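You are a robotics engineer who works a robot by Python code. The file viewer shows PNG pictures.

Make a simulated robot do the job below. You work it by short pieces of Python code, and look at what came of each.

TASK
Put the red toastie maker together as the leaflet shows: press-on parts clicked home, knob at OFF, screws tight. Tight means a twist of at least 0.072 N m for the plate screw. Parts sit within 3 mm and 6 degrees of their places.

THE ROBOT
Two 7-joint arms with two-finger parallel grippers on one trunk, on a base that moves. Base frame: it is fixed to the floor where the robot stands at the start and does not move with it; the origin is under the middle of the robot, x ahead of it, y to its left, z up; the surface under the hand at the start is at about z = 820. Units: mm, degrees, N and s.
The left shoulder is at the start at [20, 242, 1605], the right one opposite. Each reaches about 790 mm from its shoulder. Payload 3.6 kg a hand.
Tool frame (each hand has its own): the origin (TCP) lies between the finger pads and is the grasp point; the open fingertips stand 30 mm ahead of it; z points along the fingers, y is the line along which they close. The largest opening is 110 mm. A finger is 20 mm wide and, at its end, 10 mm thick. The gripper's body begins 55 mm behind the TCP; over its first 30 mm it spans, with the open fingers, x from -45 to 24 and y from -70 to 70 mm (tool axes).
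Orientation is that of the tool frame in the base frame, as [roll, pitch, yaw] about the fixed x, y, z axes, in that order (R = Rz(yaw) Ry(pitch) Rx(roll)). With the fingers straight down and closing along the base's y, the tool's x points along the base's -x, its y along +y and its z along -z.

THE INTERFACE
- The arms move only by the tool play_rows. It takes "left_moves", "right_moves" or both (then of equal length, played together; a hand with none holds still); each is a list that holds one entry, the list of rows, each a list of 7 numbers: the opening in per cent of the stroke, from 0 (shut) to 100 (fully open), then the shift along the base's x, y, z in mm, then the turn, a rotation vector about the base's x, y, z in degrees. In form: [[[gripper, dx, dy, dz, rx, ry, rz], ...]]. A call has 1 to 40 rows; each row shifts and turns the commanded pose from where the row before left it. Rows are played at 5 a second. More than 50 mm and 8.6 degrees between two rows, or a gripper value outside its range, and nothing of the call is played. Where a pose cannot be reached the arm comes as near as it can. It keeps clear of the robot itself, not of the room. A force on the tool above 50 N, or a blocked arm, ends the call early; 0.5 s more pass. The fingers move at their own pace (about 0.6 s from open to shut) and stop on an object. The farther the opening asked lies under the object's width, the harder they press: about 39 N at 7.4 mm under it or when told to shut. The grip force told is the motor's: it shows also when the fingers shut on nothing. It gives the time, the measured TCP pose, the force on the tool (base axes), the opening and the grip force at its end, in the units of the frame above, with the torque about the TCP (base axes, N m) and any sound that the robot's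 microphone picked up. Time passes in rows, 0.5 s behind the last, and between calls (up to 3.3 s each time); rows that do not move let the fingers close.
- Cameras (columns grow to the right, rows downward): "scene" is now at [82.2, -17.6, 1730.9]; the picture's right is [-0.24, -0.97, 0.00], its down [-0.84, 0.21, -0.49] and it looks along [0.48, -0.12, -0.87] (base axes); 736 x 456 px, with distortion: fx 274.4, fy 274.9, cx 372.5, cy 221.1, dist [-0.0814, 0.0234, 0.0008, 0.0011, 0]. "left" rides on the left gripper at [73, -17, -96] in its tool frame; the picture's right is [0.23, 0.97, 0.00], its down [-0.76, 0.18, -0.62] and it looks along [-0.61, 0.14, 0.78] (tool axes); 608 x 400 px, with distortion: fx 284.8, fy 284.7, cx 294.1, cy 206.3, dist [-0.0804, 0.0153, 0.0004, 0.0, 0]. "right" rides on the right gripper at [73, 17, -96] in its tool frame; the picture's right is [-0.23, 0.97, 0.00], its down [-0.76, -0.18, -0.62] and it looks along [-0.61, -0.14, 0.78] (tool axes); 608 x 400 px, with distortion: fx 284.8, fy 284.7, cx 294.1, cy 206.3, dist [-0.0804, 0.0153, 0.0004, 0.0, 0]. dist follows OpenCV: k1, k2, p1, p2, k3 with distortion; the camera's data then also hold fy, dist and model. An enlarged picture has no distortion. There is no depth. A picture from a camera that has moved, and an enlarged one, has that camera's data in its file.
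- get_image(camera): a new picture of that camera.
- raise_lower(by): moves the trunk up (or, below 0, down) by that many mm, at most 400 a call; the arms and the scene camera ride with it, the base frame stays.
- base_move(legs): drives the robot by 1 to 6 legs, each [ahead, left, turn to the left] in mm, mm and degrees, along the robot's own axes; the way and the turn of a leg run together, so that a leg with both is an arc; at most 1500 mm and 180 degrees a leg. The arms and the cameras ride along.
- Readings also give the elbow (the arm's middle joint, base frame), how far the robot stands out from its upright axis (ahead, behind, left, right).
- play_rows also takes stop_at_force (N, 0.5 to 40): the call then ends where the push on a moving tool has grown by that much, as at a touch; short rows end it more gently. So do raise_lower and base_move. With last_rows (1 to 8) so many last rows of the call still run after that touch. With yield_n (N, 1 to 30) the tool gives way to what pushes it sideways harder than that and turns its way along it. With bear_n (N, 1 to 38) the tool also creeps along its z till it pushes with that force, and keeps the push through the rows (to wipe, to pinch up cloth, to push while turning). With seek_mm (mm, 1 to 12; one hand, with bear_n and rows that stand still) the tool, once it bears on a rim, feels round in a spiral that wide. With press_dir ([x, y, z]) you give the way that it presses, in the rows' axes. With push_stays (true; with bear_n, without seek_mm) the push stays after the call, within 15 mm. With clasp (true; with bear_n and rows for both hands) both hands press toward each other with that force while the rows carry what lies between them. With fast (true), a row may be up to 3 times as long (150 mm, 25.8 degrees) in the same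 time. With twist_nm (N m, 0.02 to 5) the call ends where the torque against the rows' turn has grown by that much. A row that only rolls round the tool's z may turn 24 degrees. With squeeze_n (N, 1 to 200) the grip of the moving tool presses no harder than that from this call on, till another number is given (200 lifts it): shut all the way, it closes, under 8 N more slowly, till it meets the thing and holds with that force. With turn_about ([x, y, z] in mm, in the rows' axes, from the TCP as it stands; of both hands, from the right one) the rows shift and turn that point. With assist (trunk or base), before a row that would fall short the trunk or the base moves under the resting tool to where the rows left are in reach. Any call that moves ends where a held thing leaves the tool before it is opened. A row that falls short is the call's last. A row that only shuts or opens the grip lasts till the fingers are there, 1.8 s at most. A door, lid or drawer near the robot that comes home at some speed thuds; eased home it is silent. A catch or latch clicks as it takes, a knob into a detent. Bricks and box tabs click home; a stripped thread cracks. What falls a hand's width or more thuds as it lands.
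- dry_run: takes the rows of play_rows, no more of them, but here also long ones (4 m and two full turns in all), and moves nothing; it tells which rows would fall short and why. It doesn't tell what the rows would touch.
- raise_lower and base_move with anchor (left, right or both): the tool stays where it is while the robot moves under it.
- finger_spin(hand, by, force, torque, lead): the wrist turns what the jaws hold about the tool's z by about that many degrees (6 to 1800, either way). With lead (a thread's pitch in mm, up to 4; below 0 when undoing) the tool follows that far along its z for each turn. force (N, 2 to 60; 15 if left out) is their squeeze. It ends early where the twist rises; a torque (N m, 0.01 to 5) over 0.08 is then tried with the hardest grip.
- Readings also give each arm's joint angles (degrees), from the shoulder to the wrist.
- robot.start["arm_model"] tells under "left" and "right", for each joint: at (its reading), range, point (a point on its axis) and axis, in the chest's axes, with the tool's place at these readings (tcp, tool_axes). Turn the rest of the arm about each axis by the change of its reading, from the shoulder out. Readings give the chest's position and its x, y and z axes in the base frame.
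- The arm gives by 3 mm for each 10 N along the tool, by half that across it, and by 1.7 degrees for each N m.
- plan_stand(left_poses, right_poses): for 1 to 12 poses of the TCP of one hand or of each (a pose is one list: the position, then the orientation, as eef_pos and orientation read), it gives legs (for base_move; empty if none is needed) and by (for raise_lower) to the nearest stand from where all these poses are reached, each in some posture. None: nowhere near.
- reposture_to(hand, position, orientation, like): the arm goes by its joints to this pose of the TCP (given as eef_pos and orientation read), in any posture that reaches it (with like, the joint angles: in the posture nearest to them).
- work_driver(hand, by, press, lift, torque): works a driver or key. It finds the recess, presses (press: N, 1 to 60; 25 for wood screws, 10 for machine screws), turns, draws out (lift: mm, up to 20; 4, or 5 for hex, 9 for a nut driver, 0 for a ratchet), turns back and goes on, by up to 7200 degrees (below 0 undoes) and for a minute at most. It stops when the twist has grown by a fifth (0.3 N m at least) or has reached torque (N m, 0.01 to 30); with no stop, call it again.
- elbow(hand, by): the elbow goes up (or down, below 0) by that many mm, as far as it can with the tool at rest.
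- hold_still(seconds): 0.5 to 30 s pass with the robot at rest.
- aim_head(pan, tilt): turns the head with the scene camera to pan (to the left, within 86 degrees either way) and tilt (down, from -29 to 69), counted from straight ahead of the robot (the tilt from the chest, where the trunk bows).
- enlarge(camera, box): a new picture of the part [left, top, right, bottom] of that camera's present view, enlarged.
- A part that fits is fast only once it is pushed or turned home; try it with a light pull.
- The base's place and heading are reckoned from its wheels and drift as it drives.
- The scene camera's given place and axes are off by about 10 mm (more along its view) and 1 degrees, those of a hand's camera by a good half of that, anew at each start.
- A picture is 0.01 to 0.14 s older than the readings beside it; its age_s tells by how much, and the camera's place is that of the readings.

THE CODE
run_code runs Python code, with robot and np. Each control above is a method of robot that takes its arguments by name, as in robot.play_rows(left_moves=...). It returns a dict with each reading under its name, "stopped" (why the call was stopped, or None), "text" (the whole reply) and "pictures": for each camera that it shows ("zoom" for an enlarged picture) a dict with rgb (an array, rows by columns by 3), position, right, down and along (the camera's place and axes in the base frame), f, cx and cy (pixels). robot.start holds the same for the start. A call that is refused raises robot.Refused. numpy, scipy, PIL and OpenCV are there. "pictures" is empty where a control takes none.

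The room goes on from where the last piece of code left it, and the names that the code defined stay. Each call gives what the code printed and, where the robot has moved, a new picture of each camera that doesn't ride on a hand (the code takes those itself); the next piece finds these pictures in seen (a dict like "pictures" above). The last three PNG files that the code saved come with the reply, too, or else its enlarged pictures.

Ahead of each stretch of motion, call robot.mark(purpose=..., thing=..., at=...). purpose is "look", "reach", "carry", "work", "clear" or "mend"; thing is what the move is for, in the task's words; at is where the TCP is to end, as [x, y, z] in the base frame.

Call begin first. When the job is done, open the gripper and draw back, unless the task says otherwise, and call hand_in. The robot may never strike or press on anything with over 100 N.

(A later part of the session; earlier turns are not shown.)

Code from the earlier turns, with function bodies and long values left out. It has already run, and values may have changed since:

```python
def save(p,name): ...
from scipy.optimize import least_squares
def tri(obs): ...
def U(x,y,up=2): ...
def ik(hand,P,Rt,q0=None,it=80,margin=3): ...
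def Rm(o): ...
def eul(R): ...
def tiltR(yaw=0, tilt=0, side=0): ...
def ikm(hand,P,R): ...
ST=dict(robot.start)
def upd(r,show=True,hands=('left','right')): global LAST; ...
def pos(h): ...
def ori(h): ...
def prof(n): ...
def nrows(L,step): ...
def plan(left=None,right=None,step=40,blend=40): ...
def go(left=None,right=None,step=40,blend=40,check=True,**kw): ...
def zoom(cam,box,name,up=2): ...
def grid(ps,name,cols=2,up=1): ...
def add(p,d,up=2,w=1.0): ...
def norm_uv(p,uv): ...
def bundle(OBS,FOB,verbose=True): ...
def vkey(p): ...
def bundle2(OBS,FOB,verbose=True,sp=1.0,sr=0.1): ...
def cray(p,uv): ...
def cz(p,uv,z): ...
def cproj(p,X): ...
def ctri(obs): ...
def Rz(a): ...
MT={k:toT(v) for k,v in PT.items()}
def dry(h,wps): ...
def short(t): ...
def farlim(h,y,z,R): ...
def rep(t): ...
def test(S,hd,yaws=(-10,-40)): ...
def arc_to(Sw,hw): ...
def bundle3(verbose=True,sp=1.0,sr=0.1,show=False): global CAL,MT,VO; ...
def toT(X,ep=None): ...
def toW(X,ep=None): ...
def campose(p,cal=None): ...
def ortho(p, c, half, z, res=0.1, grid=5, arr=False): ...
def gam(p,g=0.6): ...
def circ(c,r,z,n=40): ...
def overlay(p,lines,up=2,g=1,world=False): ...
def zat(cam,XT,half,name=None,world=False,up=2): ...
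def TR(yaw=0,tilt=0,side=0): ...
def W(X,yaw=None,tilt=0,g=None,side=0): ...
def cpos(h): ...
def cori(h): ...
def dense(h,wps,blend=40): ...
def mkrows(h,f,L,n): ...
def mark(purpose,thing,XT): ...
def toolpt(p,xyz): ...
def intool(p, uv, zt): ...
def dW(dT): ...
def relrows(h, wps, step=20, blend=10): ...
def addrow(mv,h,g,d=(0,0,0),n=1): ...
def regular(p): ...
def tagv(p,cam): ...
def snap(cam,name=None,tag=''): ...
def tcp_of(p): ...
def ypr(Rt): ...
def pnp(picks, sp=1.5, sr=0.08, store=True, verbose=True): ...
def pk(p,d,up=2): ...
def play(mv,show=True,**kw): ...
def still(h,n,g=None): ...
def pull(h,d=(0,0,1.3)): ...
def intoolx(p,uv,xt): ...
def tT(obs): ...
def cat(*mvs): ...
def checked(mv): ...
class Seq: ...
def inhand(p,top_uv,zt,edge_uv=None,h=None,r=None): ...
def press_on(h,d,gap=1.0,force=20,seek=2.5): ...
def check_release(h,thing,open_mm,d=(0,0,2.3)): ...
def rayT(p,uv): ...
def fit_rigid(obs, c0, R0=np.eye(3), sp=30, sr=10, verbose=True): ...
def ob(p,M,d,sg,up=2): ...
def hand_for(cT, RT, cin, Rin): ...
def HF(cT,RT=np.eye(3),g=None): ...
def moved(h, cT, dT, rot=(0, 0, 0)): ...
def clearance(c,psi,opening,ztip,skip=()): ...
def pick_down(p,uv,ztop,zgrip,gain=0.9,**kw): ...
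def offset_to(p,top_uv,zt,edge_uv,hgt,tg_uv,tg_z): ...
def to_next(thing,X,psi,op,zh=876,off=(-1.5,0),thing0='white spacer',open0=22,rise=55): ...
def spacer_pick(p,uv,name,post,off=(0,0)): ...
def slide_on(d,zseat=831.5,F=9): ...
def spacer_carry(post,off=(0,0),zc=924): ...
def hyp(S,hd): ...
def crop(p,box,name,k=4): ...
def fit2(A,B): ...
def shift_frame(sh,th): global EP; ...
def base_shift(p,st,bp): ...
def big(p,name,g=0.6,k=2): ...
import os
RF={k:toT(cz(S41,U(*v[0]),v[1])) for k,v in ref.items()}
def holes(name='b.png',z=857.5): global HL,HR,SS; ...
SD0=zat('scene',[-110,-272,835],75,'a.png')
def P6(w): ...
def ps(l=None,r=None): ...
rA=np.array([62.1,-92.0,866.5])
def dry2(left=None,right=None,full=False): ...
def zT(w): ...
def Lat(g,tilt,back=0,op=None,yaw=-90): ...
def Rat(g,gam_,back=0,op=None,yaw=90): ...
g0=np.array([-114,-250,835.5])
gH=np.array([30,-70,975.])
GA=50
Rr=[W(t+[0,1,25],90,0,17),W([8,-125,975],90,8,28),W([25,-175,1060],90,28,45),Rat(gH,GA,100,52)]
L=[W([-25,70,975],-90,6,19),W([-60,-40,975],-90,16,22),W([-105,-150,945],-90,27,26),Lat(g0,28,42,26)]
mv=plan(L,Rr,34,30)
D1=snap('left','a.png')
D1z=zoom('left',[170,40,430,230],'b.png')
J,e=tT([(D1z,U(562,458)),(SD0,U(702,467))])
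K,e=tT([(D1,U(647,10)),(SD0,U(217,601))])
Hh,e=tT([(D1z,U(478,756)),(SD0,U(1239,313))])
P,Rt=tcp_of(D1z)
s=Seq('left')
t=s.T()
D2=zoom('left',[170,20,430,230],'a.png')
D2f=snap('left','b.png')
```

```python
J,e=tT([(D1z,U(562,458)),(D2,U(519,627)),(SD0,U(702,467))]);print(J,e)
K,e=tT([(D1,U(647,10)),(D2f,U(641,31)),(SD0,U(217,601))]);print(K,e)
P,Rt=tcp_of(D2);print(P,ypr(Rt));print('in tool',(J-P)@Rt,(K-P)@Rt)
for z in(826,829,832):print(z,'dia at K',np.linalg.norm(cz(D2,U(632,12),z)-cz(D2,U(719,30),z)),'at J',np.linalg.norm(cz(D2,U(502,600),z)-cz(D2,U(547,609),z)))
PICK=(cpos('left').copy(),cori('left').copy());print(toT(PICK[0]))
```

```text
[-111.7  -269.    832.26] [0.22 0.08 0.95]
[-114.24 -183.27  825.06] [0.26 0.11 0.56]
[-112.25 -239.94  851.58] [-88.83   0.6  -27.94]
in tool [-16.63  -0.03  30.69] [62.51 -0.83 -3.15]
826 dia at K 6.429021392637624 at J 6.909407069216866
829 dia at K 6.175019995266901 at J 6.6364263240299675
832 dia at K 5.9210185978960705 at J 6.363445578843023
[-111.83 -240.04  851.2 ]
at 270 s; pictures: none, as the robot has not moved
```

```python
Seq('left').grip(0).run(check=False)
D3=zoom('left',[170,20,430,230],'x.png')
mark('carry','screwdriver',toT(Lat(gH,28+GA)[0]))
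t=Seq('left').T()
# the shaft slopes about 3.5 deg (tip down) on the table, so 46.5 deg more make 50
TL=28+46.5
gL=gH+[0,0,0]
L=[W(t+[0,2,30],-88.7,28),W([-85,-205,935],-89,40),W([-10,-110,975],-90,64),W(gH-23*zT(W([0,0,0],-90,TL)),-90,TL)]
r=go(left=L,step=26,blend=30)
D4=zoom('left',[170,20,430,230],'a.png');D4r=zoom('right',[180,20,440,230],'b.png');S48=zat('scene',gH+[0,-15,20],115,'c.png');os.remove('x.png')
```

```text
rows 1
t 270.5 stopped: None | 
  left [ 407.3 -355.7  851.3] [180.   28.1  80.3] F [ 1.3 -0.6  1.8] T [-0.06 -0.01  0.02] w 5.2 g 38.9 q [ 42. -15. -85.  86.  59. -88.  29.]
   T [-112.05 -239.98  851.3 ] read-pred [-0.22  0.06  0.1 ] [-0.1   0.02 -0.1 ] elbow [-119.25  135.05  980.8 ]
t 274.0 stopped: None | 
  left [ 580.3 -191.9  980.6] [179.7  74.6  79.1] F [-0.2  0.1 -0.5] T [ 0.05  0.   -0.01] w 5.2 g 39.1 q [ 36.  28. -53. 111. 102. -51. -34.]
   T [ 27.09 -46.59 980.6 ] read-pred [-2.91  1.25 -0.55] [-0.11 -0.06  0.22] elbow [-138.4   367.59  979.9 ]
at 274 s; pictures: scene, a.png, b.png, c.png
```

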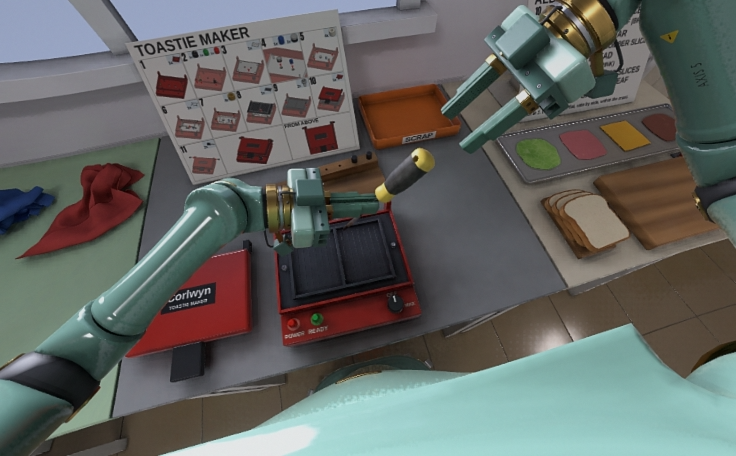

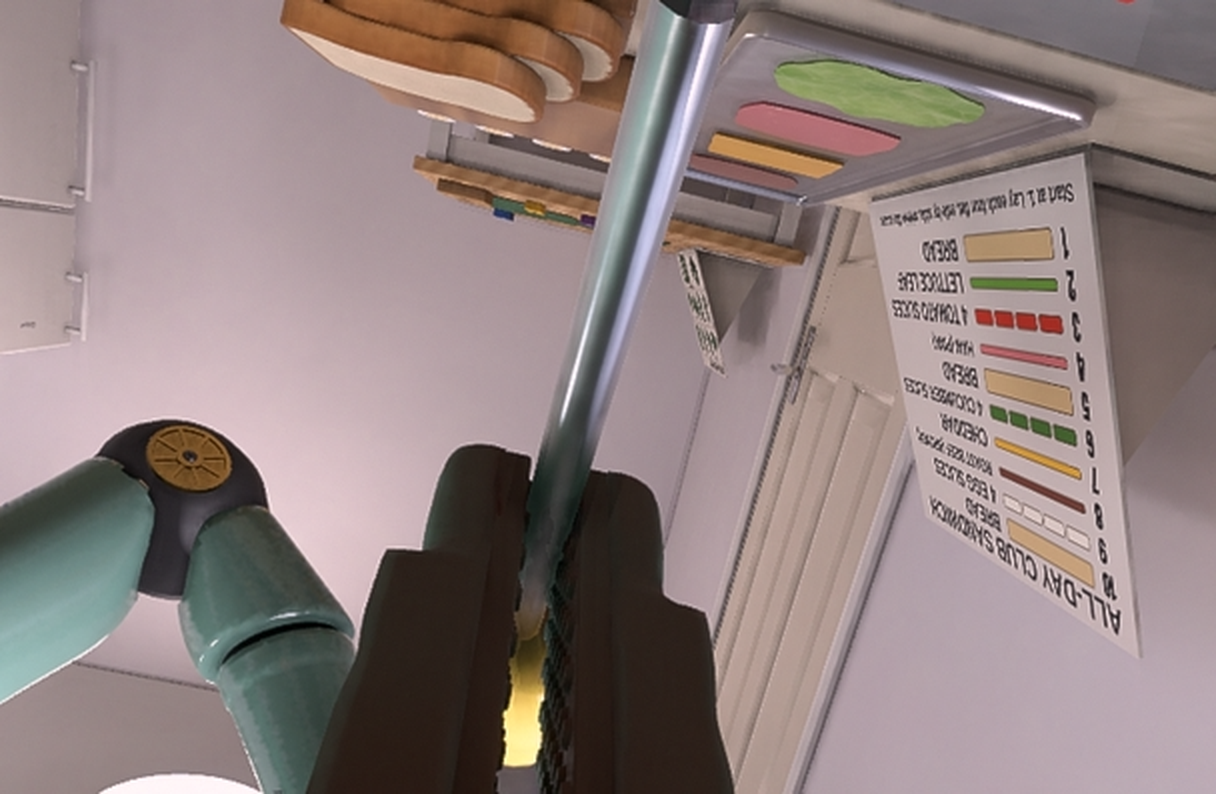

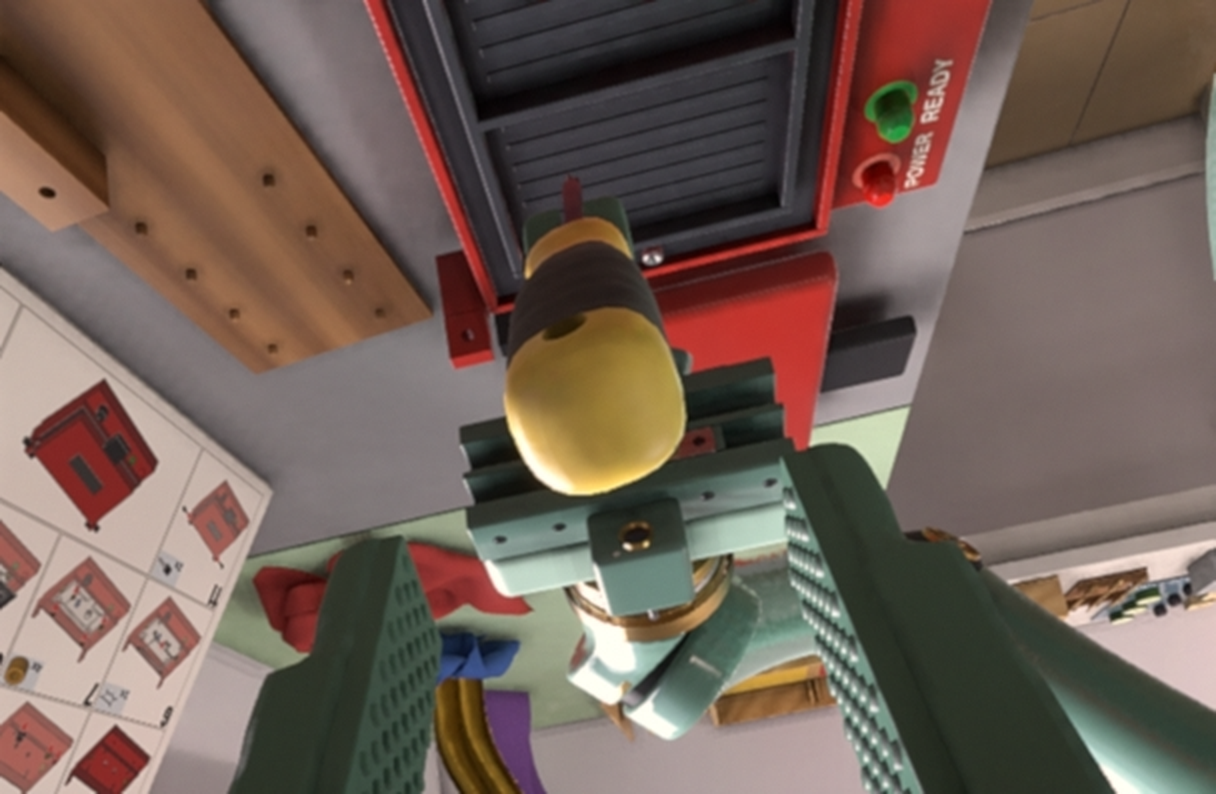

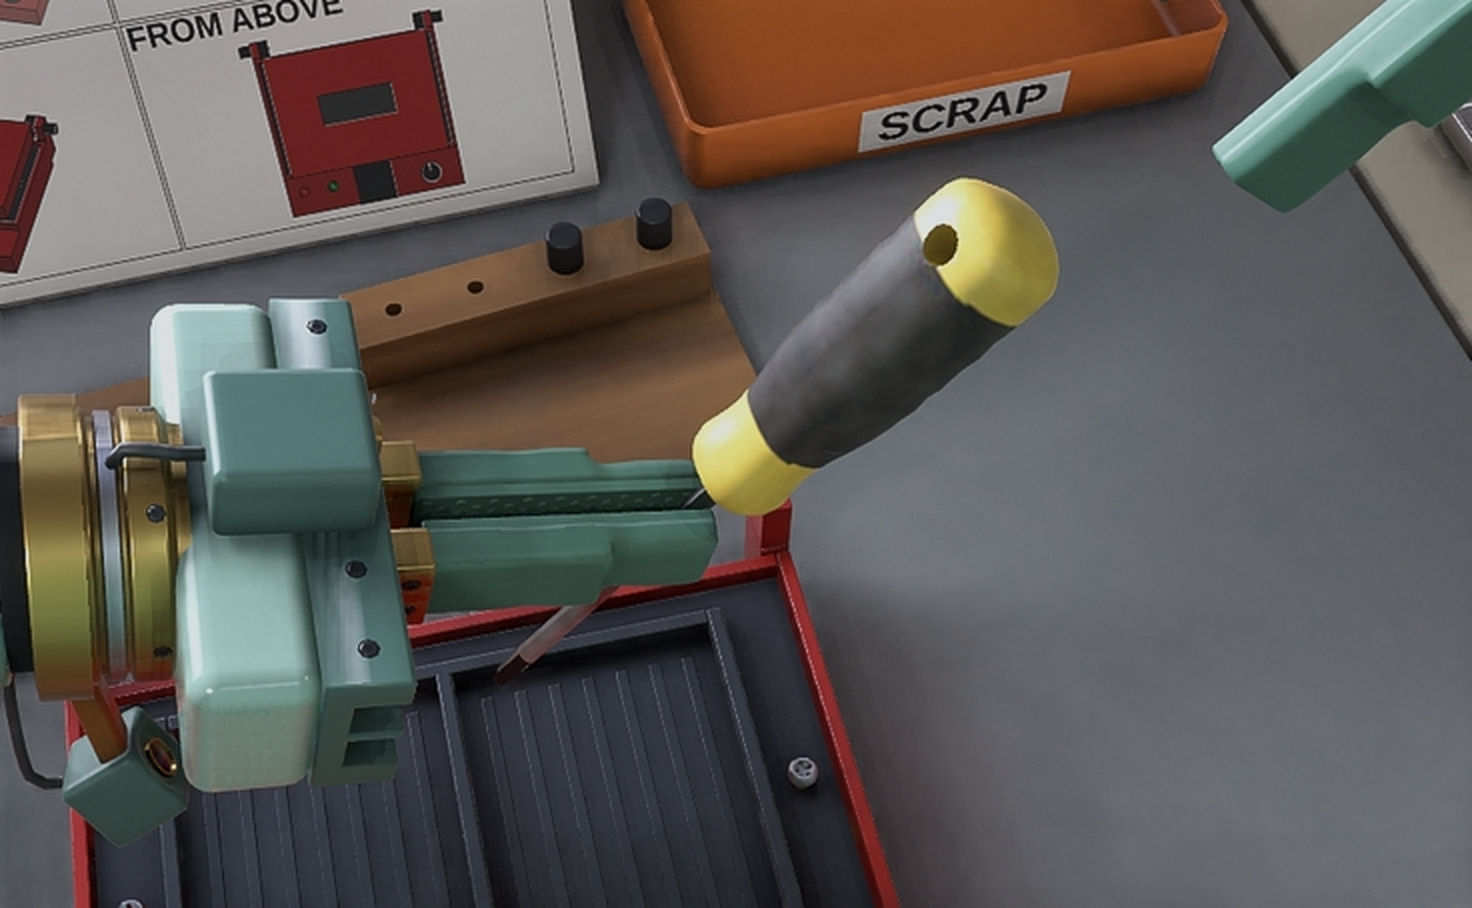

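```python
S49=zat('scene',[27,-25,922],35,'a.png');big(S49,'a.png',0.6)
S50=zat('scene',[27,-115,1030],50,'b.png');big(S50,'b.png',0.7)
D5=zoom('right',[255,55,365,160],'c.png');big(D5,'c.png',0.6)
```

```text
at 274 s; pictures: a.png, b.png, c.png
```

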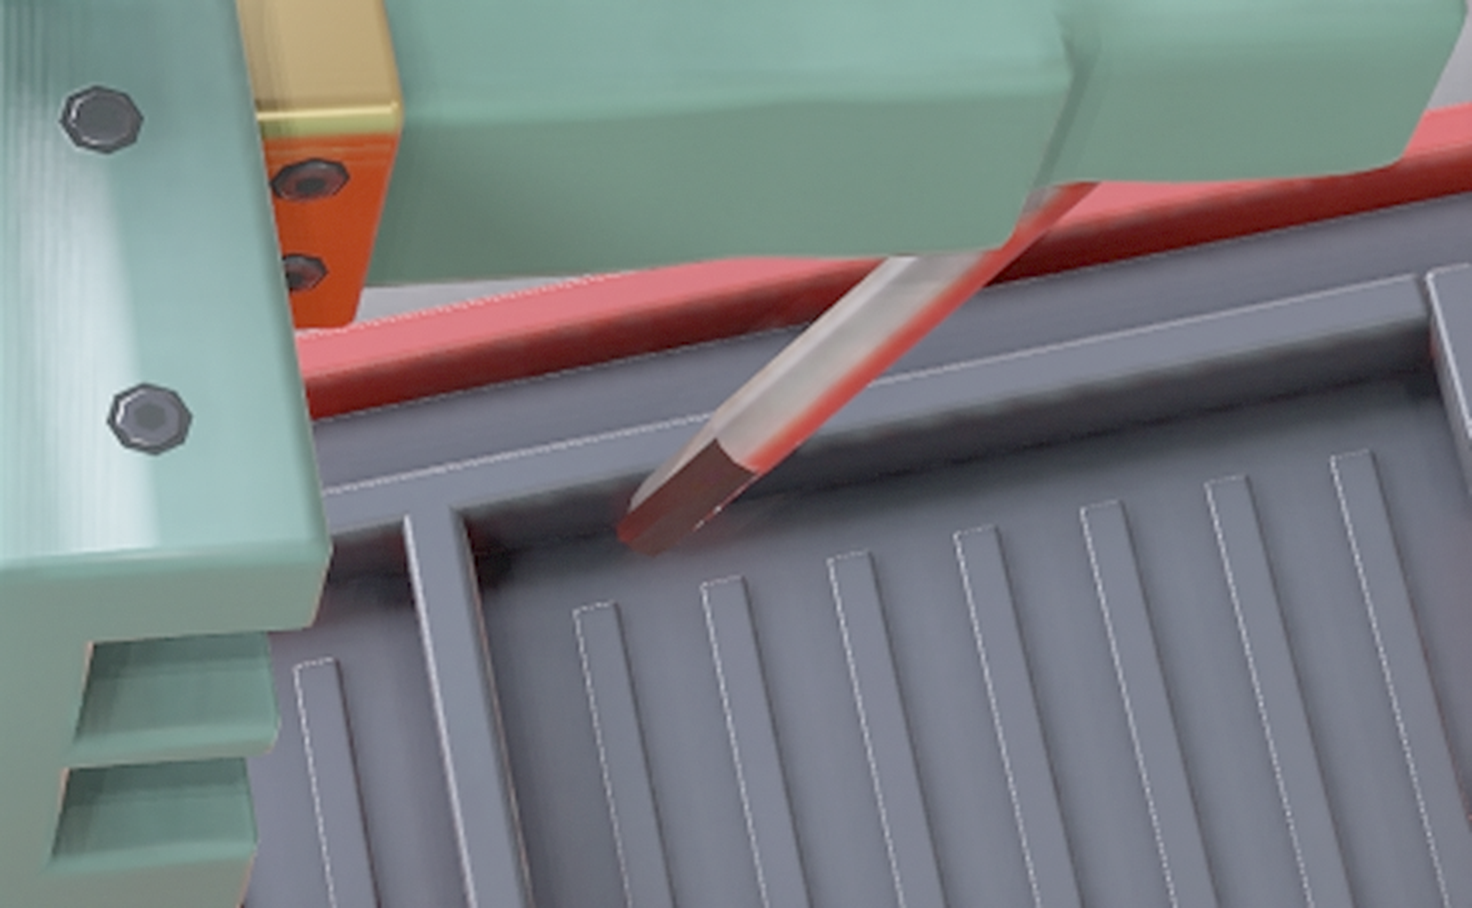

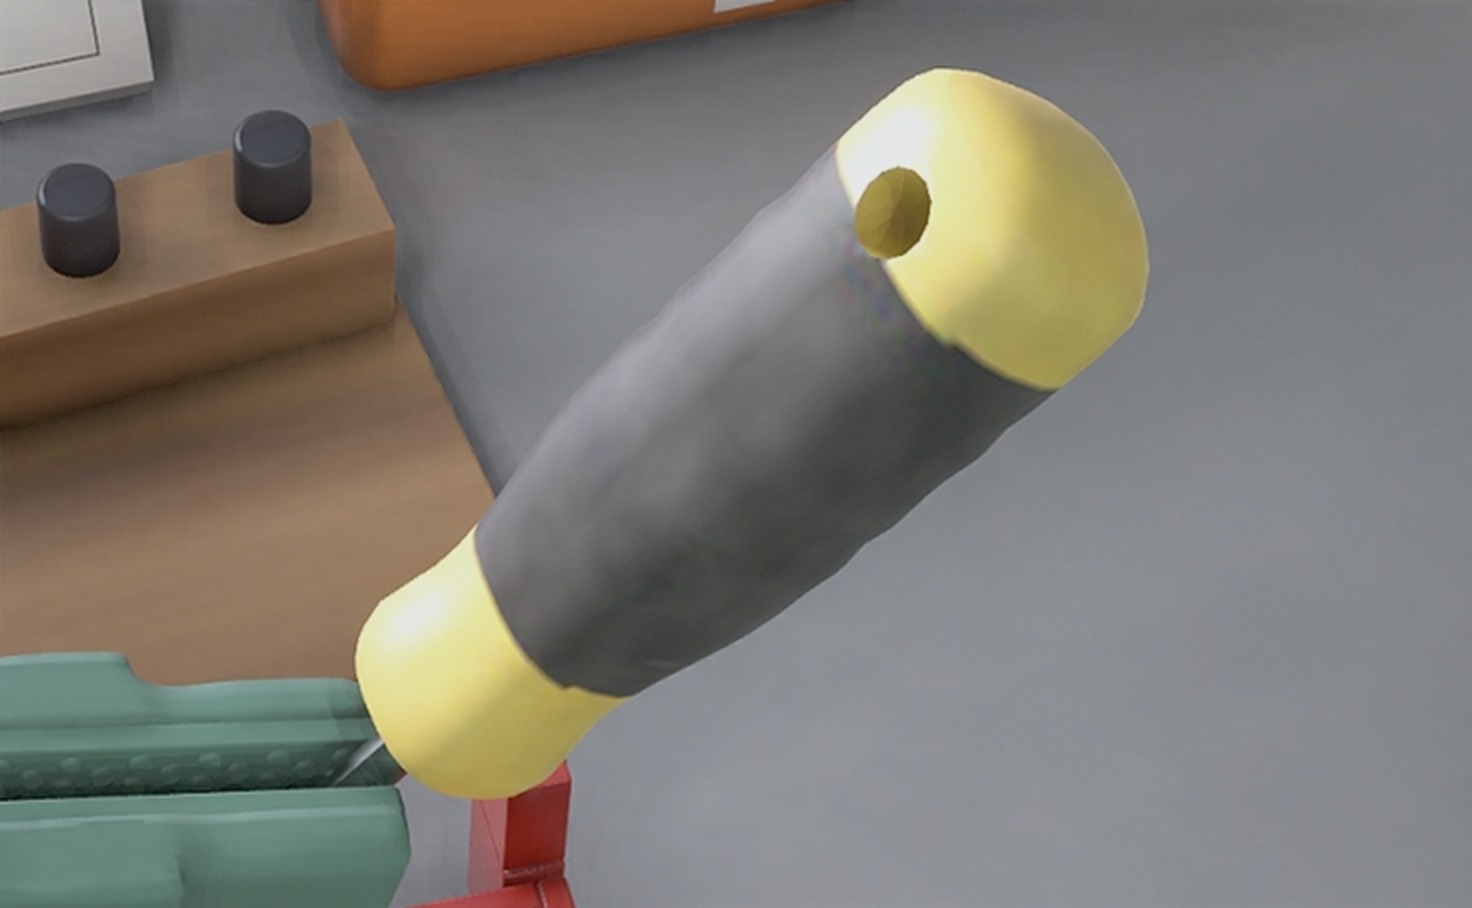

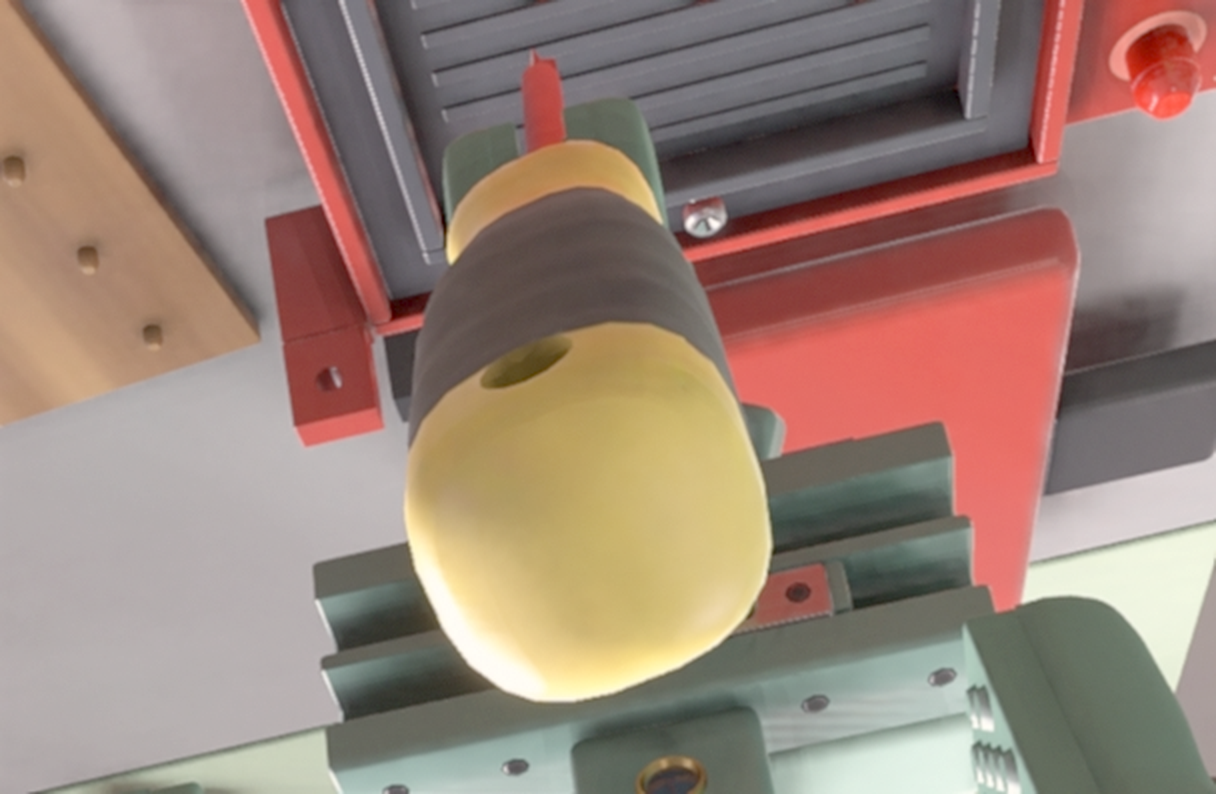

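```python
MT['scrL']=np.array([0,103.4,865.8]);MT['scrR']=np.array([0,-103.5,865.5])
pnp([(S48,MT['p1'],U(563,236)),(S48,MT['p2'],U(654,210)),(S48,MT['scrR'],U(803,769)),(S48,rA,U(720,609))])
pnp([(D4r,MT['scrL'],U(652,258)),(D4r,MT['peg4']+[-1,-1,0],U(379,314)),(D4r,MT['peg7']+[-1,-1,0],U(268,181)),(D4r,RF['wFL'],U(828,236)),(D4r,RF['g'],U(898,127)),(D4r,MT['peg0']+[-1,-1,0],U(272,350))])
tip,e=tT([(S49,U(630,548)),(D5,U(538,58))]);print(tip,e)
r1,e=tT([(S50,U(552,612.5)),(D5,U(556.5,246.5))]);print(r1,e)
r2,e=tT([(S50,U(947.5,268.5)),(D5,U(573.5,420))]);print(r2,e)
K,e=tT([(S49,U(738,446)),(D4,U(697,8))]);print(K,e)
def fitline(obs,A,B):
    # obs: (picture, pixel) that lie on the axis' image; A,B first guesses of two axis points (moved across only)
    rs=[rayT(p,uv) for p,uv in obs];a=(B-A)/np.linalg.norm(B-A);e1=np.cross(a,[1,0,0]);e1/=np.linalg.norm(e1);e2=np.cross(a,e1)
    def pts(x): return A+x[0]*e1+x[1]*e2,B+x[2]*e1+x[3]*e2
    def res(x):
        p,q=pts(x);d=(q-p)/np.linalg.norm(q-p);out=[]
        for o,v in rs: n=np.cross(d,v);out.append((p-o)@n/np.linalg.norm(n))
        return np.r_[out,x*0.02]
    s=least_squares(res,np.zeros(4));print('line res',res(s.x)[:-4].round(2));return pts(s.x)
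A,B=fitline([(S49,U(630,548)),(S49,U(738,446)),(S49,U(916,288)),(S50,U(552,612.5)),(S50,U(947.5,268.5)),(S50,U(472,683)),(D5,U(540,75)),(D5,U(546,135)),(D5,U(556.5,246.5)),(D5,U(573.5,420))],r2,tip)
a=(B-A)/np.linalg.norm(B-A);print(A,B,a,'pitch',np.degrees(np.arctan2(-a[2],a[1])),'yaw',np.degrees(np.arcsin(a[0])))
P,Rt=tcp_of(D5);print(P,ypr(Rt),'in tool',(A-P)@Rt,(B-P)@Rt,a@Rt)
Pl,Rl=tcp_of(D4);print('in left tool',(A-Pl)@Rl,(B-Pl)@Rl,a@Rl)
```

```text
pnp [-0.02 -0.01  0.11 -1.11 -0.35  2.03] res [-1.2 -0.1 -1.5 -0.   1.   1.2  1.1 -1. ]
pnp [-0.03 -0.03  0.05 -1.33 -1.13  1.9 ] res [ 1.4 -3.4 -0.6  0.4 -1.7  1.1 -1.1 -7.1  1.5  2.2  0.7 -0.1]
[ 27.32 -15.71 911.28] [0.29 0.18]
[  27.93  -98.4  1004.05] [2.41 0.97]
[  27.81 -138.82 1050.12] [3.35 0.92]
[ 27.7  -25.31 922.46] [0.01 0.  ]
line res [-0.31  0.11  0.21  0.08 -0.14  0.06 -0.01  0.02 -0.02  0.01]
[  27.71 -134.83 1053.67] [ 27.38 -15.73 911.26] [-0.    0.64 -0.77] pitch 50.09357045329983 yaw -0.099432456000753
[  28.74 -194.86 1125.4 ] [90.01 -0.06 40.09] in tool [ 0.27  0.96 93.54] [  0.86   1.12 279.19] [0. 0. 1.]
in left tool [-93.72   0.01  64.83] [ 75.27  -0.21 -12.03] [ 0.91 -0.   -0.41]
at 274 s; pictures: none, as the robot has not moved
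```

```python
Rw=cori('right');tg=cpos('right')+Rw@np.array([0.5,1.0,100])
mark('reach','screwdriver',toT(tg))
Seq('right').path([(tg-Rw[:,2]*12,Rw,46/1.1),(tg,Rw,44/1.1)],step=22,blend=0).run()
D6=zoom('right',[215,50,405,230],'a.png');big(D6,'a.png',0.6)
S51=zat('scene',[27,-125,1040],62,'b.png');big(S51,'b.png',0.7)
S52=zat('scene',[27,-25,922],35,'c.png');big(S52,'c.png',0.6)
```

```text
rows 7
t 275.7 stopped: None | 
  right [ 565.7 -276.2 1047.2] [ 179.4   40.1 -101.1] F [ 0.8  0.4 -0.1] T [-0.03  0.    0.  ] w 45.0 g 0.1 q [  41.   41.  -26.  126.  123. -111.    8.]
   T [  28.59 -132.13 1047.2 ] read-pred [-0.41 -1.32  0.51] [0.19 0.43 0.12] elbow [-129.81 -434.48 1037.3 ]
at 276 s; pictures: scene, a.png, b.png, c.png
```

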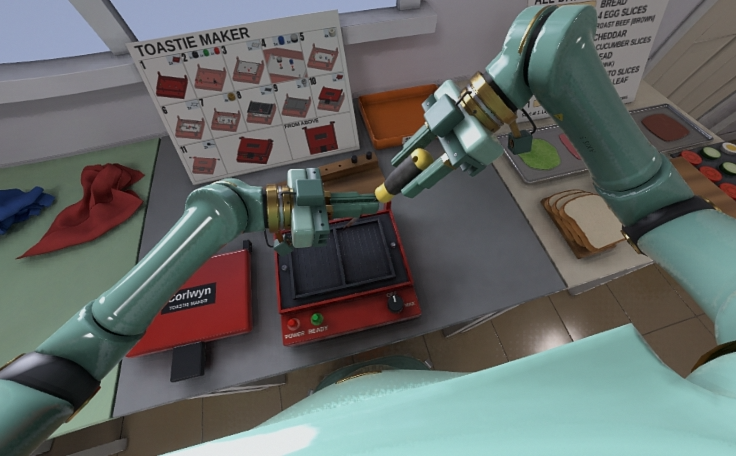

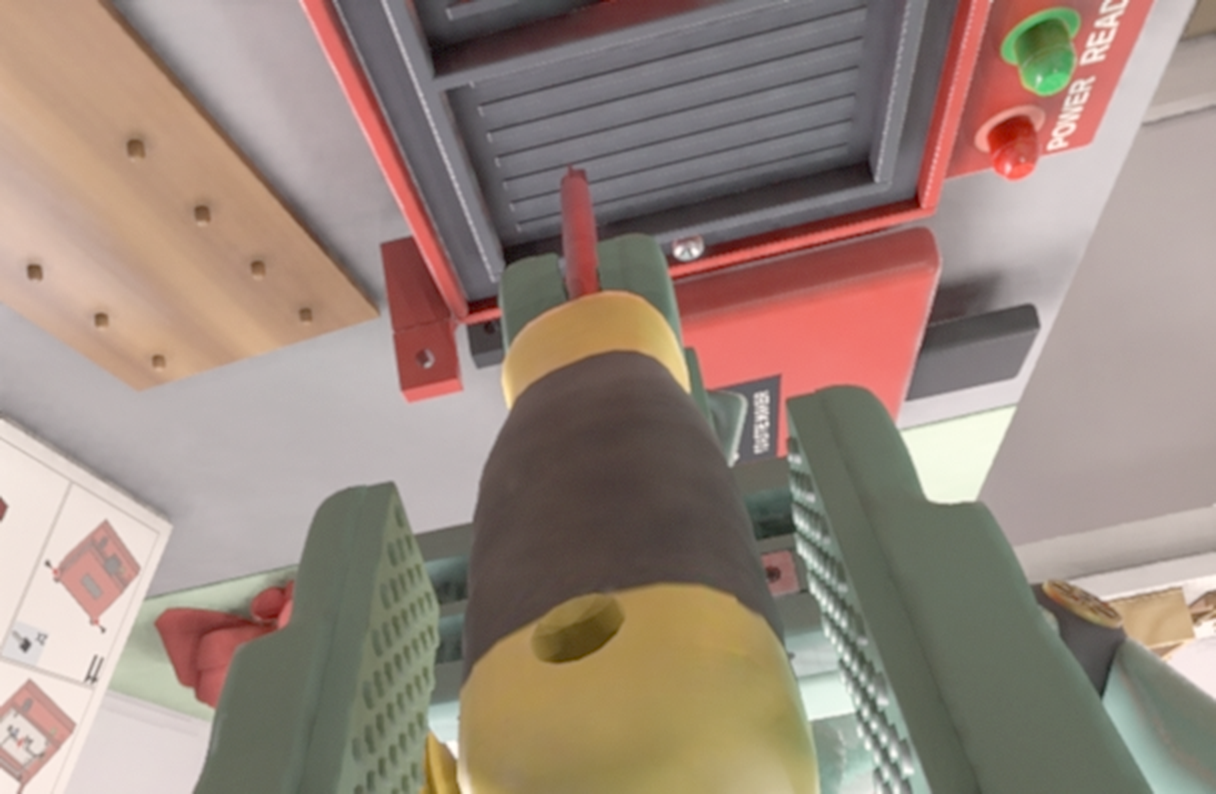

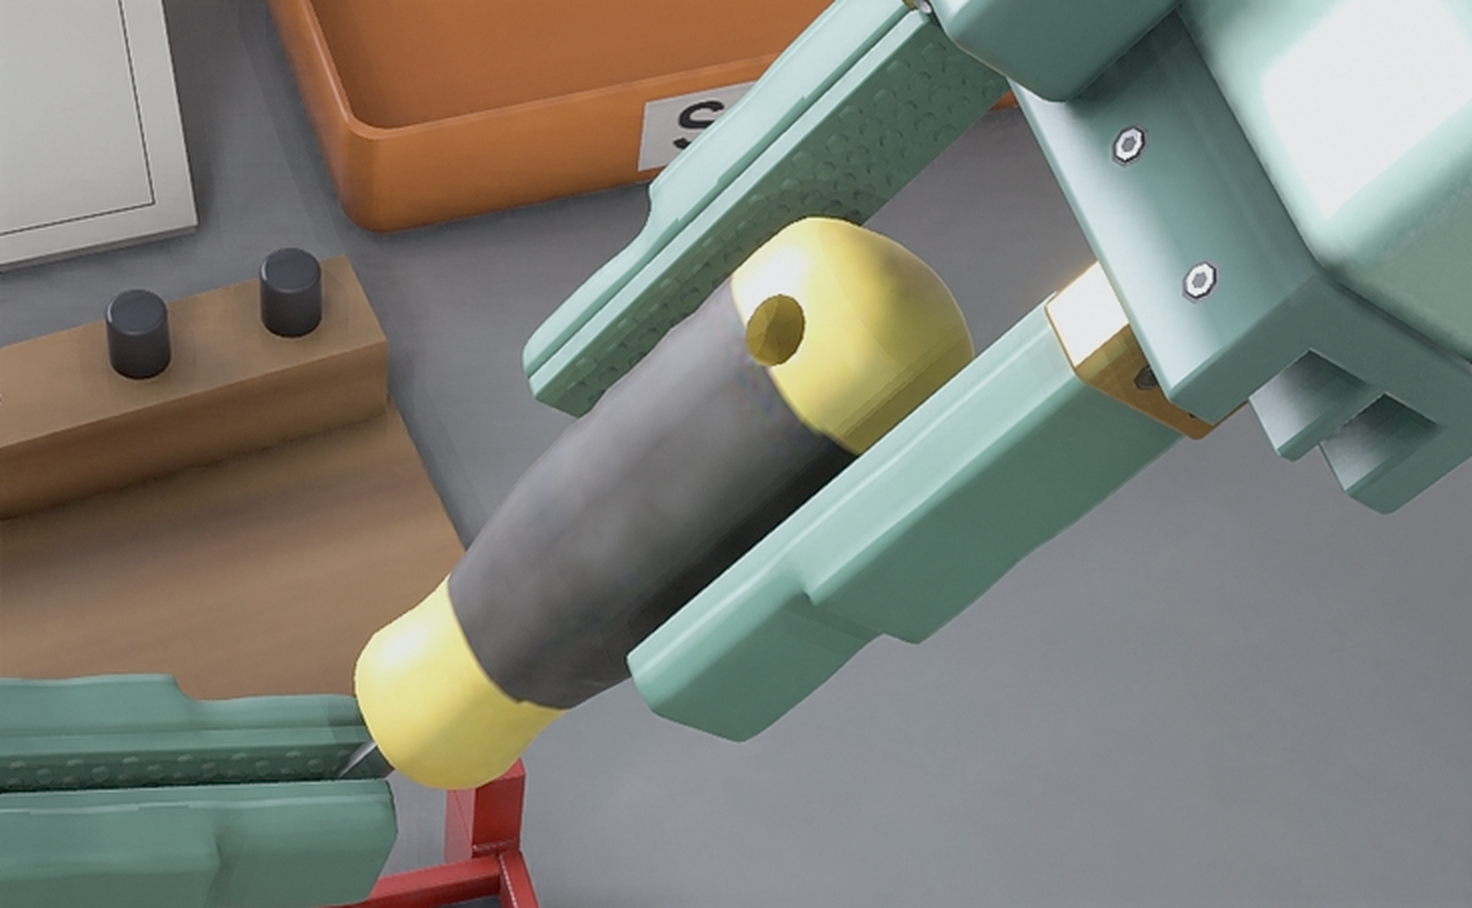

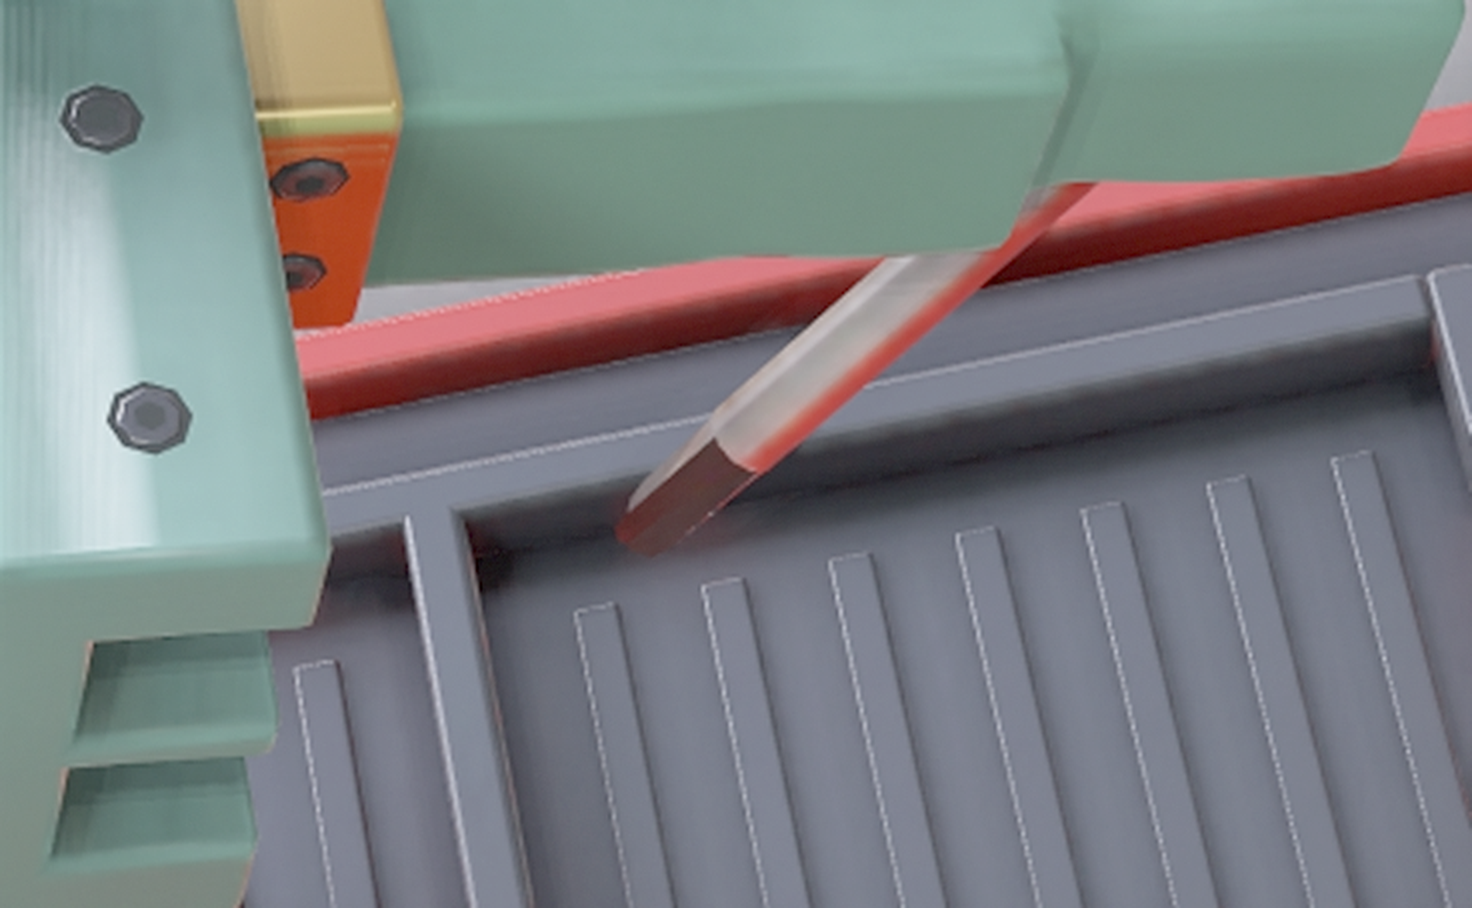

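```python
pnp([(D6,MT['scrL'],U(688,249)),(D6,MT['peg4']+[-1,-1,0],U(306,318)),(D6,MT['peg7']+[-1,-1,0],U(136,151)),(D6,RF['wFL'],U(933,211)),(D6,RF['g'],U(1049,78)),(D6,MT['peg0']+[-1,-1,0],U(158,364)),(D6,B,U(572,170))])
P,Rt=tcp_of(D6);print(P,ypr(Rt),'in tool',(A-P)@Rt,(B-P)@Rt,a@Rt)
print('tip ray',intool(D6,U(572,170),(B-P)@Rt[:,2]))
for n,(u1,u2,z) in dict(front=((508,408),(691,394),52),back=((461,690),(783,641),-17)).items(): print(n,intool(D6,U((u1[0]+u2[0])/2,(u1[1]+u2[1])/2),z))
# the fingertips as the scene camera sees them
tips=[toW(P+Rt@np.array([x,y,30])) for x,y in((-10,-22.5),(-10,22.5),(10,22.5),(10,32))]
pnp([(S51,MT['p1'],U(137,306)),(S51,MT['p2'],U(290,265)),(S52,B,U(630,548)),(S52,rA,U(1470,266))])
save(overlay(S51,[[toT(t)] for t in tips]+[[P+Rt@np.array([0,0,z]) for z in(-60,180)]],up=2),'a.png')
```

```text
pnp [-0.07 -0.02 -0.03 -0.91 -1.6   2.61] res [-0.9 -0.7 -2.1 -1.1 -1.8  2.3 -0.2  0.3  0.5 -0.   1.9 -0.2  2.9  0.1]
[  28.89 -133.8  1049.04] [89.75 -0.46 40.06] in tool [-2.18  1.22 -4.19] [ -1.7    0.39 181.45] [ 0. -0.  1.]
tip ray [ -1.55  -0.13 181.45]
front [ 3.92  1.44 52.  ]
back [ 11.95   1.95 -17.  ]
pnp [ 0.    0.02  0.09  0.81 -0.58 -0.54] res [-1.6  1.9 -0.5  0.1  0.2 -0.3  3.9 -0.9]
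at 276 s; pictures: a.png
```

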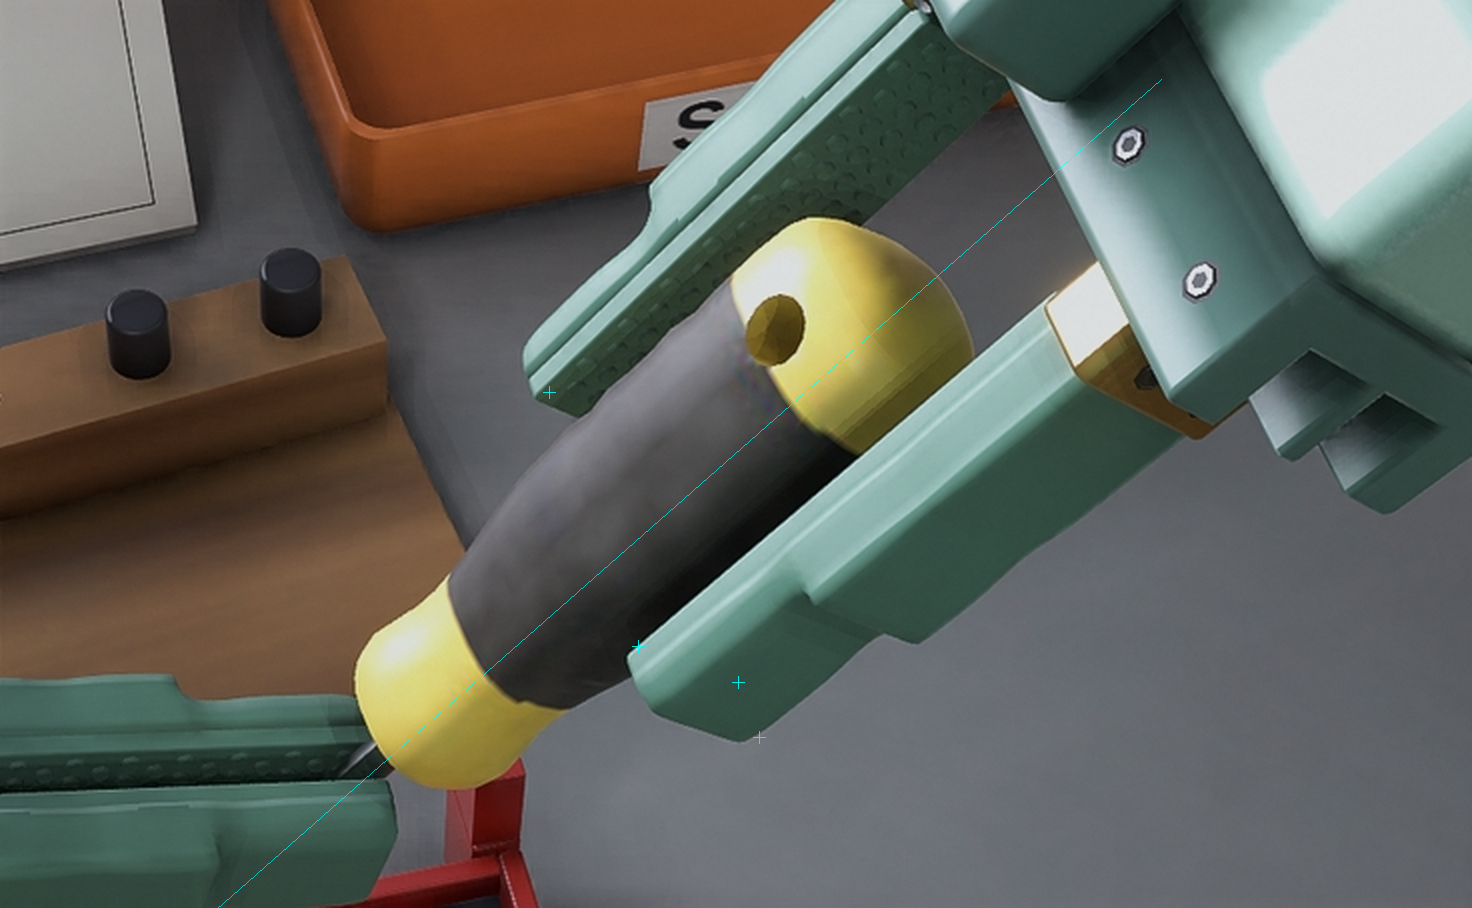

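```python
Rw=cori('right');tg=cpos('right')+Rw@np.array([-1.2,1.1,4])
Seq('right').path([(tg,Rw,42/1.1)],step=5,blend=0).run(show=False)
D7=zoom('right',[255,60,365,160],'x.png');os.remove('x.png')
r=Seq('right').grip(0).run(check=False,squeeze_n=200)
print(ST['left_force'],ST['left_wrist_torque'])
D8=zoom('right',[255,60,365,160],'b.png');big(D7,'a.png',0.6);big(D8,'b.png',0.6)
```

```text
rows 1
rows 1
t 277.1 stopped: None | 
  right [ 566.6 -273.1 1041.8] [ 179.7   39.9 -100.9] F [ 0.  -0.1 -0.2] T [-0.02 -0.02 -0.04] w 32.7 g 38.9 q [  40.   41.  -27.  127.  122. -111.    8.]
   T [  28.89 -128.92 1041.8 ] read-pred [ 0.99 -1.6  -2.59] [-0.05  0.24  0.12] elbow [-133.16 -434.52 1034.1 ]
[-0.3, 0.3, -0.9] [0.08, -0.01, -0.01]
at 277 s; pictures: scene, a.png, b.png
```

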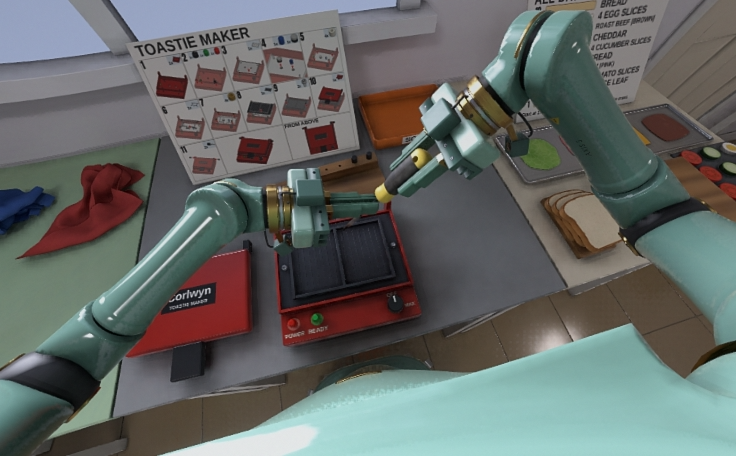

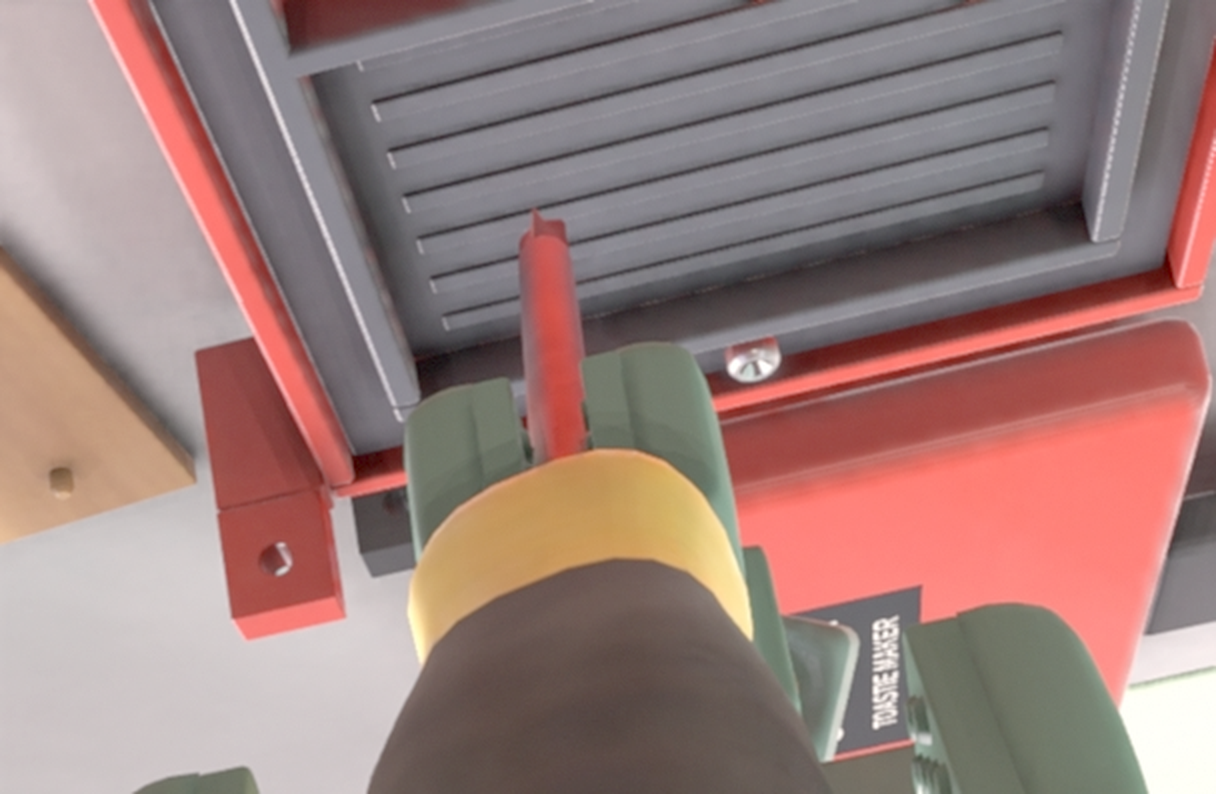

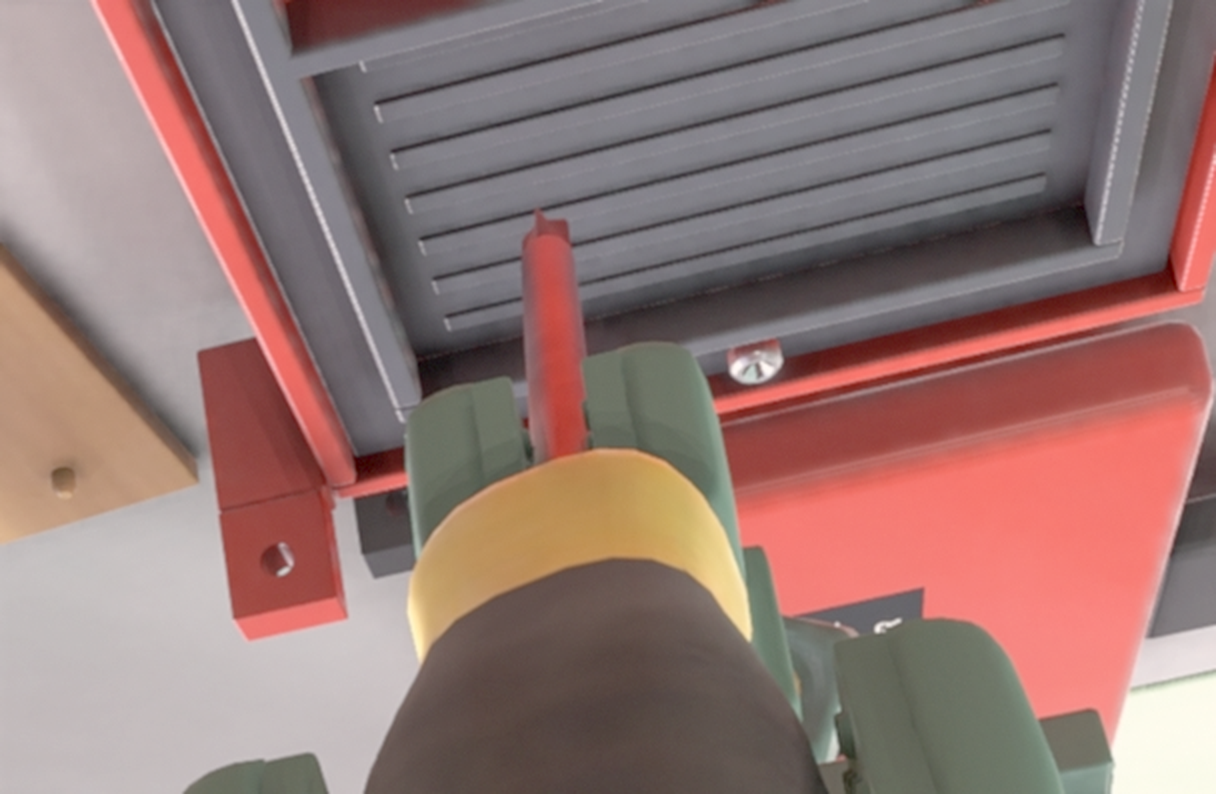

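```python
tp=intool(D8,U(548,221),175);print(tp)
HO={h:(cpos(h).copy(),cori(h).copy()) for h in('left','right')}
mark('clear','screwdriver',[25,265,985])
Seq('left').grip(22).run(check=False,show=False)
Rw=cori('left');p=cpos('left')
Seq('left').path([(p-Rw[:,2]*45,Rw,None),W([28,110,1000],-90,66),W([25,265,985],-90,50)],step=40,blend=30).run()
D9=zoom('right',[255,60,365,160],'a.png');big(D9,'a.png',0.6)
S53=zat('scene',[27,-60,960],70,'b.png');big(S53,'b.png',0.7)
```

```text
[ -0.71   0.15 175.  ]
rows 1
rows 12
t 280.5 stopped: None | 
  left [636.2 116.6 987.6] [179.5  50.   79. ] F [-0.7 -0.2 -0.2] T [0.01 0.02 0.03] w 21.8 g 0.1 q [ 30.  75. -36. 114. 140. -74. -51.]
   T [ 24.02 266.92 987.6 ] read-pred [-0.98  1.92  2.6 ] [-0.06 -0.32  0.21] elbow [-236.65  538.98 1142.8 ]
at 280 s; pictures: scene, a.png, b.png
```

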